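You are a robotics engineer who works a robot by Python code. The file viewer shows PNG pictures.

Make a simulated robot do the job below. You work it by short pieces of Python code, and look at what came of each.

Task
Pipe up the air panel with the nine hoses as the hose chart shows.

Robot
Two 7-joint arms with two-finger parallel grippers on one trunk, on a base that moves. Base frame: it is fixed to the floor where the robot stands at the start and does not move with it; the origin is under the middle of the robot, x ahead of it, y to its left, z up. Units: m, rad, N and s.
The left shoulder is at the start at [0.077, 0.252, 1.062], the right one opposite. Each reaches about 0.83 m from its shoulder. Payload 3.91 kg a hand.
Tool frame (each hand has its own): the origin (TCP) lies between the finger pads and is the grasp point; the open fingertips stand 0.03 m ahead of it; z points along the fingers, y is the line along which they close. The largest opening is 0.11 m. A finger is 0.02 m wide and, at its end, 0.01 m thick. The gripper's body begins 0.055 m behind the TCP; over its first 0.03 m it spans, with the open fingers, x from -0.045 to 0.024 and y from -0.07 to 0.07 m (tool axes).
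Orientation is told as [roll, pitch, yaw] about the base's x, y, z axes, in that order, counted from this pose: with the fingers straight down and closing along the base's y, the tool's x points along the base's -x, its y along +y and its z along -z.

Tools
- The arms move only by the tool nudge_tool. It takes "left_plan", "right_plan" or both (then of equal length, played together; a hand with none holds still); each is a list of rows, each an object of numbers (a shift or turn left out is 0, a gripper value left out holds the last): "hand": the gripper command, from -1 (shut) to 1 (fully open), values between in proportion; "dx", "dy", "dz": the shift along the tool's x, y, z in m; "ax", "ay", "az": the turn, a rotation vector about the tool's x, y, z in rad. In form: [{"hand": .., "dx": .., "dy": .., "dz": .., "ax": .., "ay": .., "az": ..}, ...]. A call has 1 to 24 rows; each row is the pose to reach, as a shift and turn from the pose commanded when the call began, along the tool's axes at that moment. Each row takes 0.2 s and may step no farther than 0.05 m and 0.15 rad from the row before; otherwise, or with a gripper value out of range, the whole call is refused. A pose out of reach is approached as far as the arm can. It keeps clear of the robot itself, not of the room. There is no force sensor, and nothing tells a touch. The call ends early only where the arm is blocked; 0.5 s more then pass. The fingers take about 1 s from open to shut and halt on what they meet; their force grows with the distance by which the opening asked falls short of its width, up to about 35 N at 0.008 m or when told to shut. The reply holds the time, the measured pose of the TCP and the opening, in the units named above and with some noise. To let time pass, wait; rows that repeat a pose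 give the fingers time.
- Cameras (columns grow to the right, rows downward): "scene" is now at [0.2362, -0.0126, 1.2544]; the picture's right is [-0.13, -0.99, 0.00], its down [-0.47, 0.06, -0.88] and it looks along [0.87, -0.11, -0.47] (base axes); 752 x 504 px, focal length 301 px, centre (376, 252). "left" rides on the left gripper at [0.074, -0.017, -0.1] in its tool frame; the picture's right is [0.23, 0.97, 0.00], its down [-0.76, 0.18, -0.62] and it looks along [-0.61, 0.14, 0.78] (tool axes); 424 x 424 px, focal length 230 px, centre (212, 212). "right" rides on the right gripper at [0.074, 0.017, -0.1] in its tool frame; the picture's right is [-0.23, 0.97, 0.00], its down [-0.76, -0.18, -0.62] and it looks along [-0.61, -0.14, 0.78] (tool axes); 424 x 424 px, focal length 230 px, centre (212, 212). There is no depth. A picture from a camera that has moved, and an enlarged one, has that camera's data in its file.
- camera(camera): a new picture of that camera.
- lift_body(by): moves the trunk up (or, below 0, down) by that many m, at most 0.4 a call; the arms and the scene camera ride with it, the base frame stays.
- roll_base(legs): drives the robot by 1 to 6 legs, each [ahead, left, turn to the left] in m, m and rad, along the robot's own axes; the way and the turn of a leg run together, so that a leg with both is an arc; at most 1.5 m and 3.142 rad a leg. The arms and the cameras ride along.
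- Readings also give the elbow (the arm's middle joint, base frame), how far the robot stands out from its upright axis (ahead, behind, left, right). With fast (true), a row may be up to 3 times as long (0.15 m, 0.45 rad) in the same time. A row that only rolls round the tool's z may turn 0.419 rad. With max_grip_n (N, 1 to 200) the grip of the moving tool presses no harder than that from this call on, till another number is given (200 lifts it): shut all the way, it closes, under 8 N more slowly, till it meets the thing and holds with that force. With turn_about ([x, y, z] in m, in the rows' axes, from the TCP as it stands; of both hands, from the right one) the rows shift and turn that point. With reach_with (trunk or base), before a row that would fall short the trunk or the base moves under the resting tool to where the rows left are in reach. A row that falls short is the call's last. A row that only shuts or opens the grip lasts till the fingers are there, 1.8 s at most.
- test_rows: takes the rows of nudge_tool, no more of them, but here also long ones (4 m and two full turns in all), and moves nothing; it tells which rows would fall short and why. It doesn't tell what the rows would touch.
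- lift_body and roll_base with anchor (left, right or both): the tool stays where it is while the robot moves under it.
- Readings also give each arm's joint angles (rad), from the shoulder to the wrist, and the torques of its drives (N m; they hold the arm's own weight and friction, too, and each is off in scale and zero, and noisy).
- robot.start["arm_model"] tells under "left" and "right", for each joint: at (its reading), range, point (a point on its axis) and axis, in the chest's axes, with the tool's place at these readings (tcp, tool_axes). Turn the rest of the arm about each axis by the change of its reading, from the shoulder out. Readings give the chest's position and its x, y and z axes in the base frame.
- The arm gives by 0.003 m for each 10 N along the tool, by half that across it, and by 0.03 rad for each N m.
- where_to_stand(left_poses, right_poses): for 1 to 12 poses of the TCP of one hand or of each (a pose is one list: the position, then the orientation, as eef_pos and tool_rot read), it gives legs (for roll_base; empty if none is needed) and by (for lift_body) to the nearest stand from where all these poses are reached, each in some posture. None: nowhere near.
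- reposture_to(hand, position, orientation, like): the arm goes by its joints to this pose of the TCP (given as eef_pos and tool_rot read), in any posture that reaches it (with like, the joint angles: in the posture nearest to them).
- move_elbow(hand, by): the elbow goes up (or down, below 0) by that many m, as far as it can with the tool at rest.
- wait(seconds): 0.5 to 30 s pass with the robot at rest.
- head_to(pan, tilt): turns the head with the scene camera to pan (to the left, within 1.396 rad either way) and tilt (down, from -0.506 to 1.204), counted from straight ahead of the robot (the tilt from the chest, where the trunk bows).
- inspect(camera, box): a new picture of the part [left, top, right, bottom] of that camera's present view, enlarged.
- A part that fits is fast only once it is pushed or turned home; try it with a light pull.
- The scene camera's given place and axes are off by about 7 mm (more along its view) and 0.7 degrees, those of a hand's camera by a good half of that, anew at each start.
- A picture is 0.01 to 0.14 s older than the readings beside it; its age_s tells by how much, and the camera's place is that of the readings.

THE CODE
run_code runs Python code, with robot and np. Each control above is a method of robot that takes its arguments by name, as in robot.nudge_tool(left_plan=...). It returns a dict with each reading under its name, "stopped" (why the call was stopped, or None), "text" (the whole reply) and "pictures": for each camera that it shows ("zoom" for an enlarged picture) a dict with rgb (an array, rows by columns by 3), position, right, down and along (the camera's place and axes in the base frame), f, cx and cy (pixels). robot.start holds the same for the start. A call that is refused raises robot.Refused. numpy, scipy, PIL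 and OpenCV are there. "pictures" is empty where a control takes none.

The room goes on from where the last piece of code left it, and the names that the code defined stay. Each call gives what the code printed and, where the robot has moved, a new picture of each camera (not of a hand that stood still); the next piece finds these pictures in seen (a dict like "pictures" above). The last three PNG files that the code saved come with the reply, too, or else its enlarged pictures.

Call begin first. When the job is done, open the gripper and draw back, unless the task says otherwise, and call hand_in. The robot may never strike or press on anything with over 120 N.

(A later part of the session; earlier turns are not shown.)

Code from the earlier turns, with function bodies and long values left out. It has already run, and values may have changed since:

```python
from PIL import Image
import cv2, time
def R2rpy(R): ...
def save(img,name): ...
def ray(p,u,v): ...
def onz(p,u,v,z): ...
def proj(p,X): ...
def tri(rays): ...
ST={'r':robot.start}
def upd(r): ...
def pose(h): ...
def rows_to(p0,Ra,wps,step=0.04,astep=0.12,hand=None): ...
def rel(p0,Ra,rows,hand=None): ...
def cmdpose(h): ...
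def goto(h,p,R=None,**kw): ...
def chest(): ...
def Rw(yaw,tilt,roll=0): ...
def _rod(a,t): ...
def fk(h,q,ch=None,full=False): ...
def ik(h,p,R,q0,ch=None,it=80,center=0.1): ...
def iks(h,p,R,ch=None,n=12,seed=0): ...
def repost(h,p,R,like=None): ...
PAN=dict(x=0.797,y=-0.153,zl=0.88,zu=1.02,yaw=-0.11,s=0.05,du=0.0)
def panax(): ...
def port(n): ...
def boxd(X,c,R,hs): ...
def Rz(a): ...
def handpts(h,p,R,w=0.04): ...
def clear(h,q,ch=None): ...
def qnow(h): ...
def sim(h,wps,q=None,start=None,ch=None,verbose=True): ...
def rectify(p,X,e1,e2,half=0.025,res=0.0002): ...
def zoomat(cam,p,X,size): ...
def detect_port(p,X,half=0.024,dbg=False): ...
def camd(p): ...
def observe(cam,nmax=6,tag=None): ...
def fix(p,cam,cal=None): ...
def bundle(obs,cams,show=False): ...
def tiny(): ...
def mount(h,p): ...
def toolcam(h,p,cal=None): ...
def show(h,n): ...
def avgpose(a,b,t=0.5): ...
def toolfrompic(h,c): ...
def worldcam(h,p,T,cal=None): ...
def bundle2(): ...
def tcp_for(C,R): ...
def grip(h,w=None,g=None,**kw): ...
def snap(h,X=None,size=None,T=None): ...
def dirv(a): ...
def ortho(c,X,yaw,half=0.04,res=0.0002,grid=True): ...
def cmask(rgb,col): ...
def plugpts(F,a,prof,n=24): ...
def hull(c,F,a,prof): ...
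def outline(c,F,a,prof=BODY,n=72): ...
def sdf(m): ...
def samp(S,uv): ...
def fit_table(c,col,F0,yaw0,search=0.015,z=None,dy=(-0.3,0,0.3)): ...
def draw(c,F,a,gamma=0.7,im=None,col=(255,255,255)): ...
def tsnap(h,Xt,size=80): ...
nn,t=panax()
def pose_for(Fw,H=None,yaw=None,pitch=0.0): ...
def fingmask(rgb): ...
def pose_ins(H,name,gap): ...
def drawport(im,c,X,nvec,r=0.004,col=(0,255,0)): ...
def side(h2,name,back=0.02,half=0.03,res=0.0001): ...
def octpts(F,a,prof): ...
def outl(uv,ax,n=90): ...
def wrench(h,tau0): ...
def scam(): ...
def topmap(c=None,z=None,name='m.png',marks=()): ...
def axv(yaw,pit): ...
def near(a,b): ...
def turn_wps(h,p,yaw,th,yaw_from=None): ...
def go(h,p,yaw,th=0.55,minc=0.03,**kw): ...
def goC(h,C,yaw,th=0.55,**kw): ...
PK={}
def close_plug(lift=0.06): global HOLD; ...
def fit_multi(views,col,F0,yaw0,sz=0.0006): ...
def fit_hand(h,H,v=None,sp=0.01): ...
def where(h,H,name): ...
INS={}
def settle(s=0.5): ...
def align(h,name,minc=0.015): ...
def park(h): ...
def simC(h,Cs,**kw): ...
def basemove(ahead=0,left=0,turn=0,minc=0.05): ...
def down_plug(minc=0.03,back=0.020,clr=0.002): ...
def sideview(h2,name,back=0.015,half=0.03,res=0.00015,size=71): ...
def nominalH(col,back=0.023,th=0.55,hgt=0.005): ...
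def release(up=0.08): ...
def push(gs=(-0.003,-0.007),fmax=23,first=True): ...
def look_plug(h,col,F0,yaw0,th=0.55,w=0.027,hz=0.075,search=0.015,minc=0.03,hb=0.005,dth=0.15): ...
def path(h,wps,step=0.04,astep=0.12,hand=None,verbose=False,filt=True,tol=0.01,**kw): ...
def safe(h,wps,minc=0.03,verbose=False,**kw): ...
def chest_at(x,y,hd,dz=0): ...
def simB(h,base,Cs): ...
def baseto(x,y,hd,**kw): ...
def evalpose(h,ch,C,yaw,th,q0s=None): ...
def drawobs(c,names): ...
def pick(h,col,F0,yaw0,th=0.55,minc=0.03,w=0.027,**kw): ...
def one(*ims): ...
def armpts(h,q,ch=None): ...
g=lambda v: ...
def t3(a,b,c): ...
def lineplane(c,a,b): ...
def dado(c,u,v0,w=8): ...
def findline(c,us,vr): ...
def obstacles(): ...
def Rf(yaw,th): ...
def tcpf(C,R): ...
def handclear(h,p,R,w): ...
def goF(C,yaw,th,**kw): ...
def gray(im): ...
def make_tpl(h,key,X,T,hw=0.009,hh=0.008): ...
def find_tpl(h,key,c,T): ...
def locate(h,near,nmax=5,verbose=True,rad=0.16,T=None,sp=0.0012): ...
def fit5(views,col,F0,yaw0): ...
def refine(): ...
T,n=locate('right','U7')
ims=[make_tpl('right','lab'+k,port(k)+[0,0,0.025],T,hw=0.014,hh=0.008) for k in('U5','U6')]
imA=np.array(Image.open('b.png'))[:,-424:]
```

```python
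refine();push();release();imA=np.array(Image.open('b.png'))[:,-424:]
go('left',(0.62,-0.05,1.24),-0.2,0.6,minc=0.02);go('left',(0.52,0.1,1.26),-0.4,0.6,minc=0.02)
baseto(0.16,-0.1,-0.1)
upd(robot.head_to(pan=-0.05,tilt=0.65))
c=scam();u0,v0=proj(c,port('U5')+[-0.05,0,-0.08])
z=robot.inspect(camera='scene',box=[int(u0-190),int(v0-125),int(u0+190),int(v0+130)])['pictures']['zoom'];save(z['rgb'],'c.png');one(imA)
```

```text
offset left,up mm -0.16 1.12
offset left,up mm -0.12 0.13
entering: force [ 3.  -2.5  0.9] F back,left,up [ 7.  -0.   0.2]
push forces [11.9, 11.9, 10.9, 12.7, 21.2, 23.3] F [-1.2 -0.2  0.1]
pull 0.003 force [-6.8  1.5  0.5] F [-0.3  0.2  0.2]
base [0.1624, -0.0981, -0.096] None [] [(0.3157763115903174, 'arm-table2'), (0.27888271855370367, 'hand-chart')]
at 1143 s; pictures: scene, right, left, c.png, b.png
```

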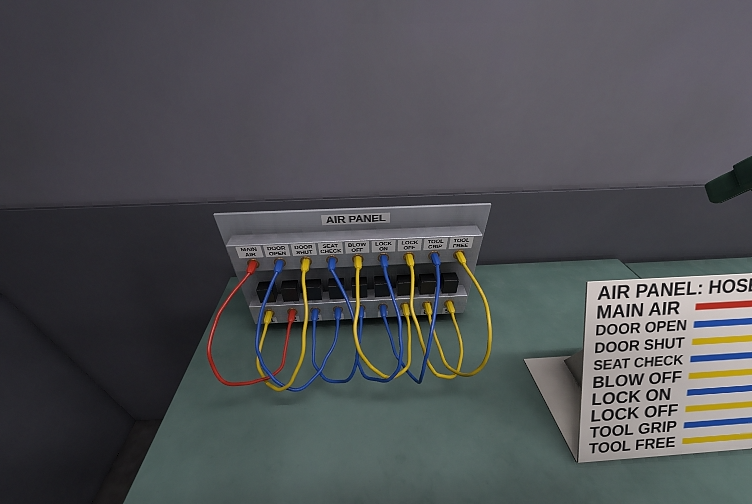

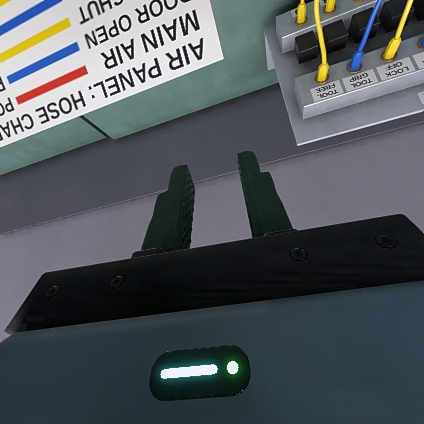

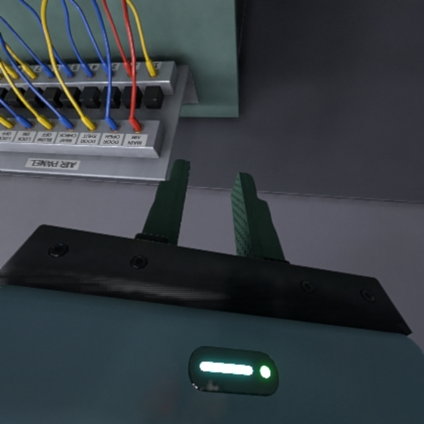

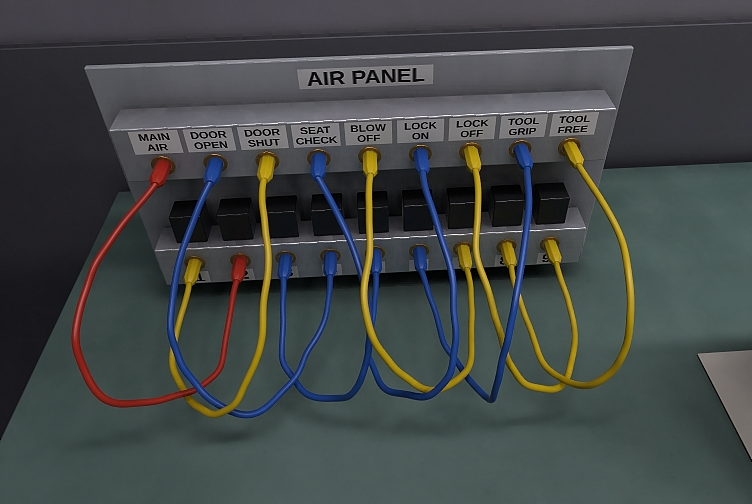

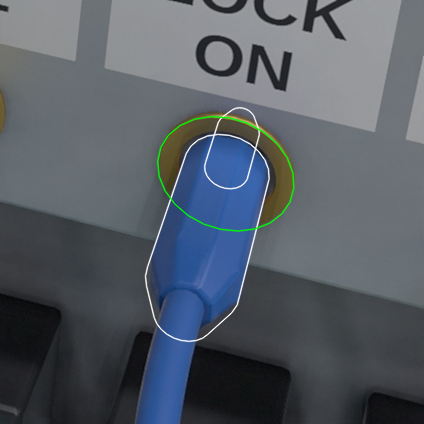

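```python
grip('right',0.11)
tiles={}
for ks in((9,8,7),(6,5,4),(3,2,1)):
    X=port('U%d'%ks[1])
    go('right',X-nn*0.02+[0,0,0.18],PAN['yaw'],0.1,minc=0.03);settle()
    for k in ks:
        for a in 'UL':
            n=a+str(k);Y=port(n)-nn*0.012;z=snap('right',Y,71)
            im,g_=rectify(z,Y,-t,-nn,0.024,0.00025);im=np.clip((im/255.)**0.7*255,0,255).astype(np.uint8).copy()
            cv2.putText(im,n,(2,185),0,0.6,(255,255,255),2);tiles[n]=im
one(np.vstack([np.hstack([tiles[a+str(k)] for k in range(1,10)]) for a in 'UL']))
```

```text
SKIP right [0.7809 0.0003 1.2101] margin 0.118 err 0.148 [('hand-plate', 0.148), ('hand-wall', 0.187), ('hand-upper', 0.189), ('arm-wall', 0.209)] [ 2.26 -0.28 -1.45  0.38  1.63 -1.74  0.83]
Traceback (most recent call last):
  File "code117", line 6, in <module>
    go('right',X-nn*0.02+[0,0,0.18],PAN['yaw'],0.1,minc=0.03);settle()
    ~~^^^^^^^^^^^^^^^^^^^^^^^^^^^^^^^^^^^^^^^^^^^^^^^^^^^^^^^
  File "code35", line 23, in go
    if r is None: YAW[h]=y0;raise RuntimeError('skipped')
                            ^^^^^^^^^^^^^^^^^^^^^^^^^^^^^
RuntimeError: skipped
at 1150 s; pictures: scene, right, 2338_zoom.png, 2340_zoom.png, 2342_zoom.png
```

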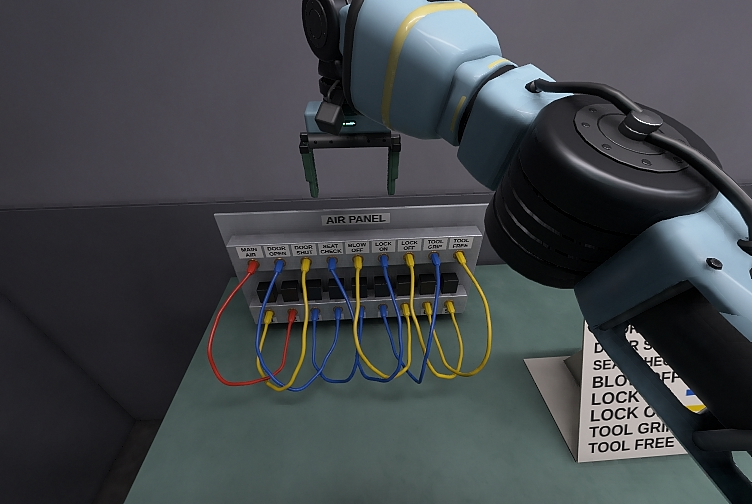

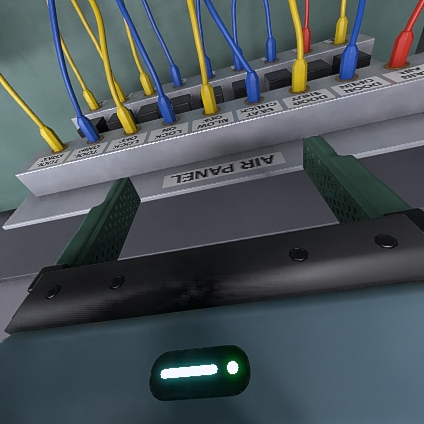

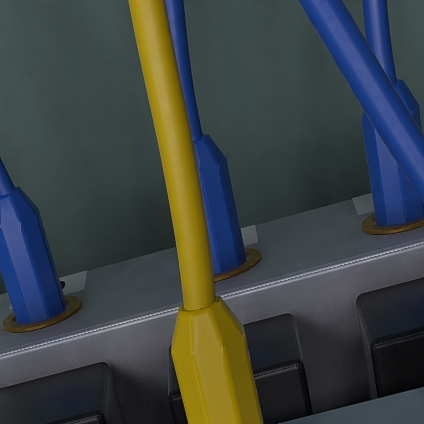

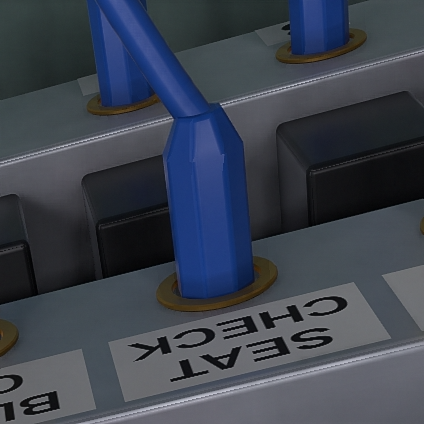

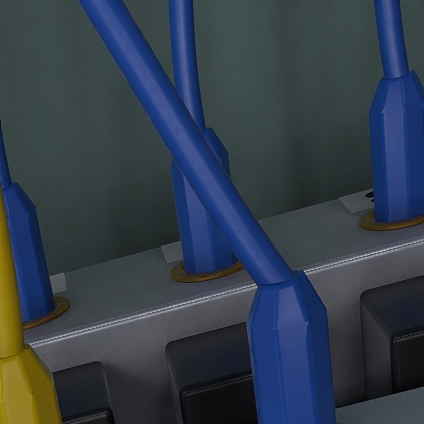

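```python
go('right',port('U4')-nn*0.03+[0,0,0.18],PAN['yaw'],0.15,minc=0.03);settle()
for k in (3,2,1):
    for a in 'UL':
        n=a+str(k);Y=port(n)-nn*0.012;z=snap('right',Y,71)
        im,g_=rectify(z,Y,-t,-nn,0.024,0.00025);im=np.clip((im/255.)**0.7*255,0,255).astype(np.uint8).copy()
        cv2.putText(im,n,(2,185),0,0.6,(255,255,255),2);tiles[n]=im
one(np.vstack([np.hstack([tiles[a+str(k)] for k in range(1,10)]) for a in 'UL']))
```

```text
SKIP right [ 0.7637 -0.0988  1.2101] margin 0.01 err 0.011 [('hand-plate', 0.15), ('hand-upper', 0.191), ('hand-wall', 0.196), ('arm-wall', 0.208)] [ 2.27 -0.39 -1.48  0.21  1.6  -1.75  0.6 ]
Traceback (most recent call last):
  File "code118", line 2, in <module>
    go('right',port('U4')-nn*0.03+[0,0,0.18],PAN['yaw'],0.15,minc=0.03);settle()
    ~~^^^^^^^^^^^^^^^^^^^^^^^^^^^^^^^^^^^^^^^^^^^^^^^^^^^^^^^^^^^^^^^^^
  File "code35", line 23, in go
    if r is None: YAW[h]=y0;raise RuntimeError('skipped')
                            ^^^^^^^^^^^^^^^^^^^^^^^^^^^^^
RuntimeError: skipped
at 1150 s; pictures: none, as the robot has not moved
```

```python
for k in (3,2,1):
    for a in 'UL':
        n=a+str(k);Y=port(n)-nn*0.012;z=snap('right',Y,71)
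        im,g_=rectify(z,Y,-t,-nn,0.024,0.00025);im=np.clip((im/255.)**0.7*255,0,255).astype(np.uint8).copy()
        cv2.putText(im,n,(2,185),0,0.6,(255,255,255),2);tiles[n]=im
one(np.vstack([np.hstack([tiles[a+str(k)] for k in range(1,10)]) for a in 'UL']))
```

```text
at 1150 s; pictures: b.png
```

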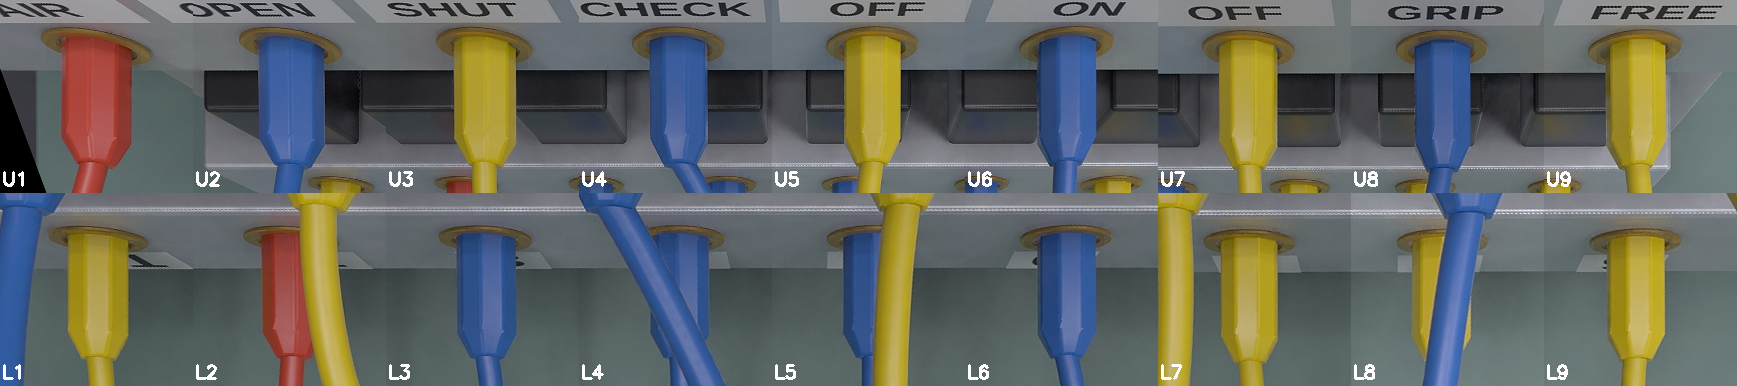

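```python
go('right',(0.62,-0.3,1.27),-0.1,0.5);go('right',(0.53,-0.46,1.29),-0.2,0.6)
grip('left',0.11);grip('right',0.11)
baseto(0.02,-0.1,-0.1)
upd(robot.head_to(pan=-0.25,tilt=0.6));settle(2)
c=scam();u0,v0=proj(c,port('U5')+[-0.05,0,-0.08])
one(robot.inspect(camera='scene',box=[int(u0-140),int(v0-95),int(u0+140),int(v0+93)])['pictures']['zoom']['rgb'])
print(ST['r']['text'])
```

```text
base [0.0222, -0.101, -0.109] None [] [(0.3138589748064123, 'arm-table2'), (0.35262161744630705, 'hand-chart')]
clock: 1161.4
left_eef_pos: [0.4554, 0.267, 1.2606]
left_tool_rot: [0.0, -0.599, -0.404]
left_gripper_width: 0.1097
left_joint angles: [1.824, 1.457, -0.695, 2.059, 1.745, -1.691, 0.351]
left_joint torques: [7.07, 1.2, 5.74, -2.36, -0.18, 0.54, -0.05]
left_elbow: [0.1853, 0.4657, 1.2138]
right_eef_pos: [0.3869, -0.4638, 1.289]
right_tool_rot: [0.003, -0.603, -0.201]
right_gripper_width: 0.1098
right_joint angles: [2.412, 1.166, -1.234, 2.152, 1.639, -1.834, 1.065]
right_joint torques: [8.66, -4.24, 4.56, -3.71, -0.46, 0.4, 0.08]
right_elbow: [0.1432, -0.6627, 1.2807]
trunk travel left (down, up): [-0.454, 0.06]
robot x, y, heading: [0.022, -0.101, -0.109]
stands out: [0.438, 0.28, 0.65, 0.619]
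chest position: [0.0465, -0.1038, 1.2036]
chest axes: [[0.9346, -0.0982, -0.3418], [0.1044, 0.9945, 0.0], [0.3399, -0.0357, 0.9398]]
head pan, tilt: [-0.25, 0.599]
at 1161 s; pictures: scene, right, left, b.png
```

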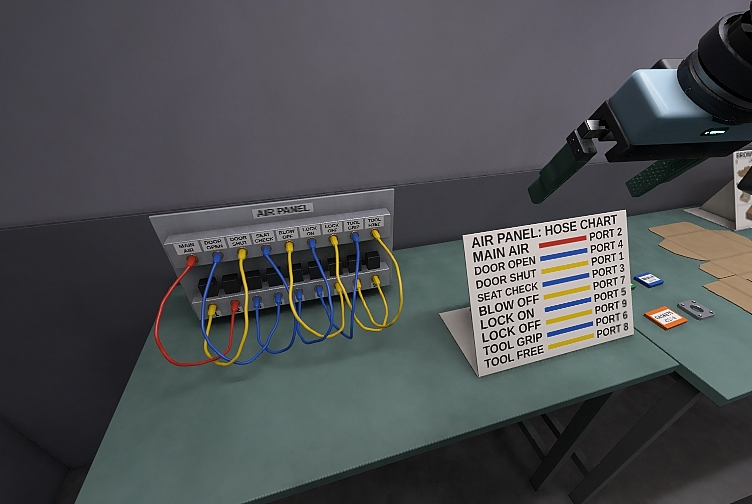

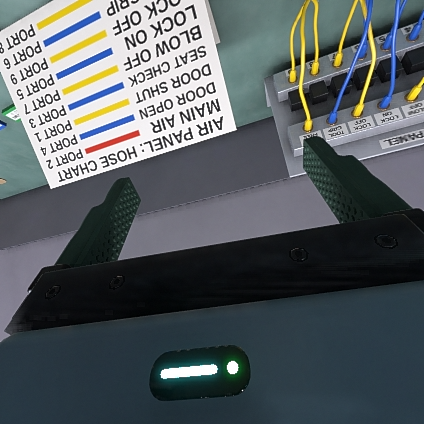

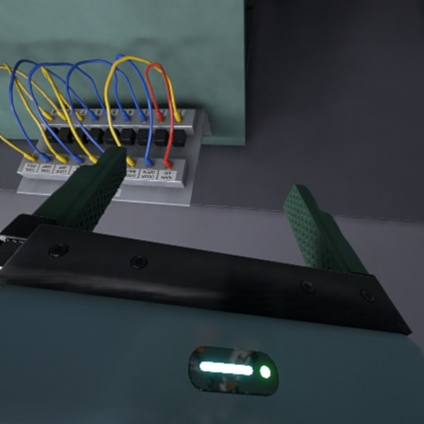

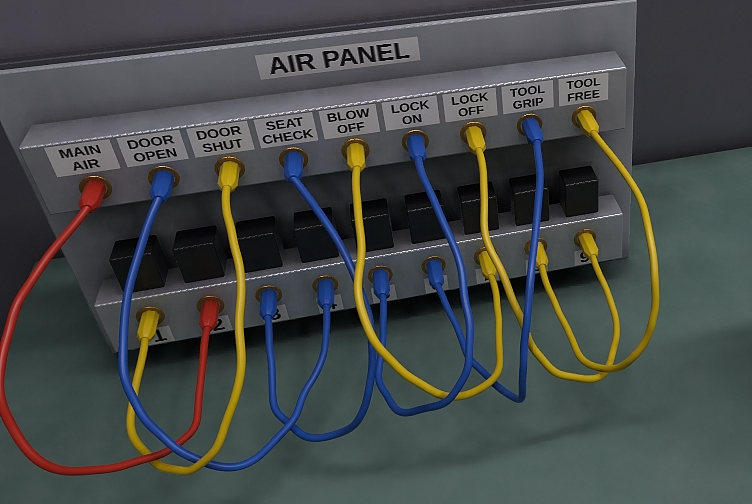

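```python
r = robot.camera(camera="scene")
print(r["text"][:1500])
from PIL import Image
Image.fromarray(r["pictures"]["scene"]["rgb"]).resize((1504,1008)).save("final_scene.png")
```

```text
taken
at 1161 s; pictures: final_scene.png
```

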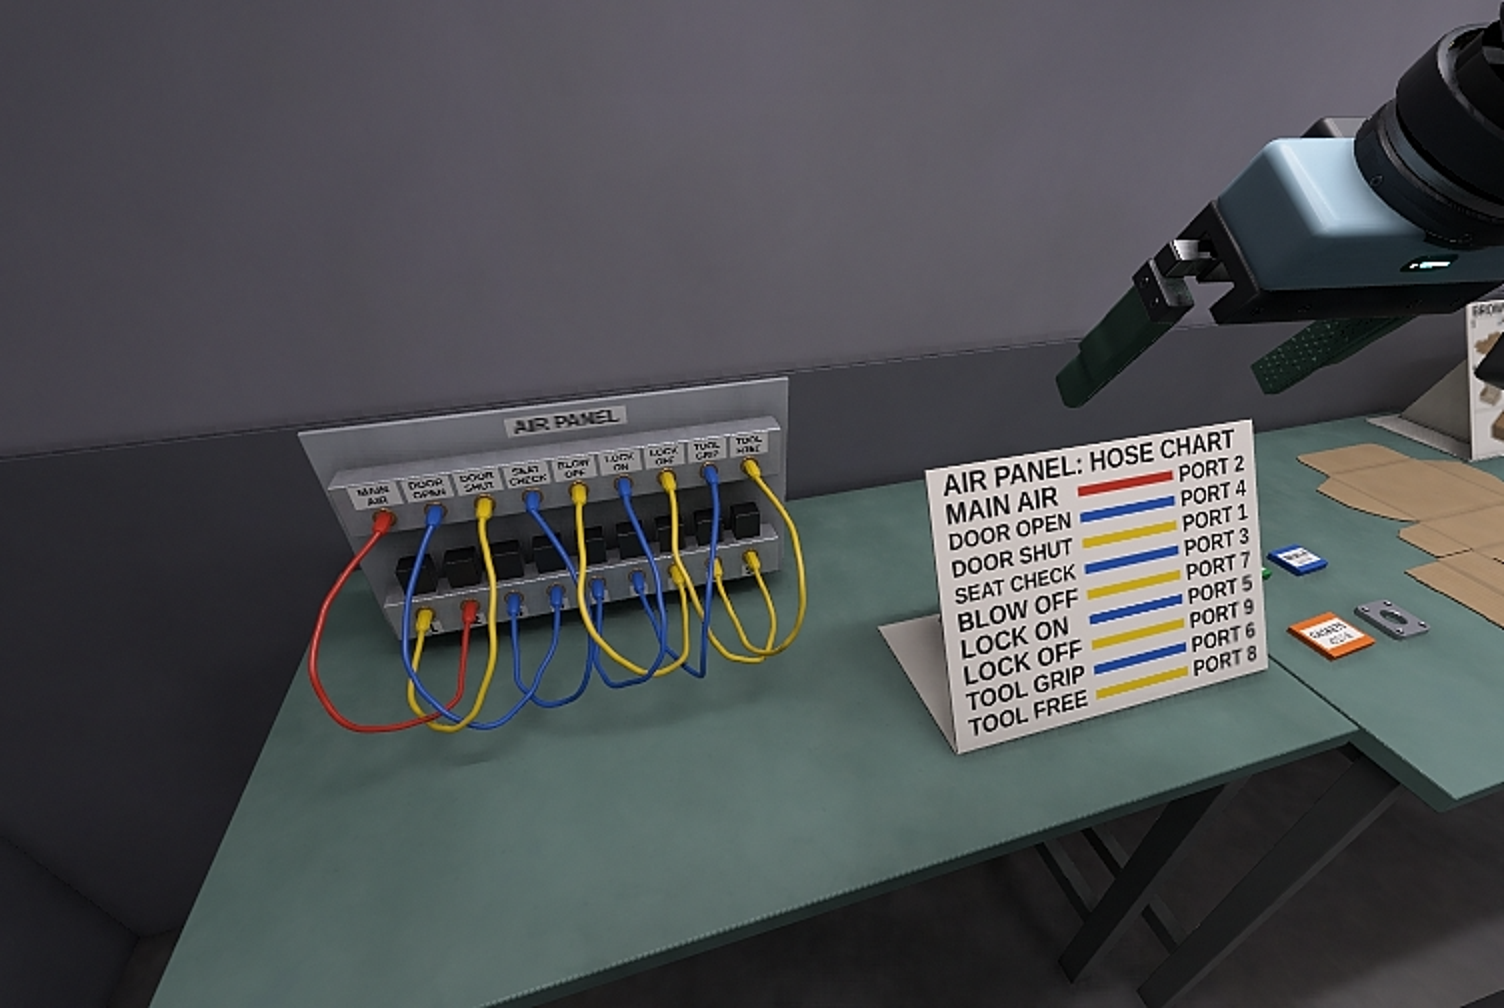

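Request:
hand_in()

```text
Handed in.
```

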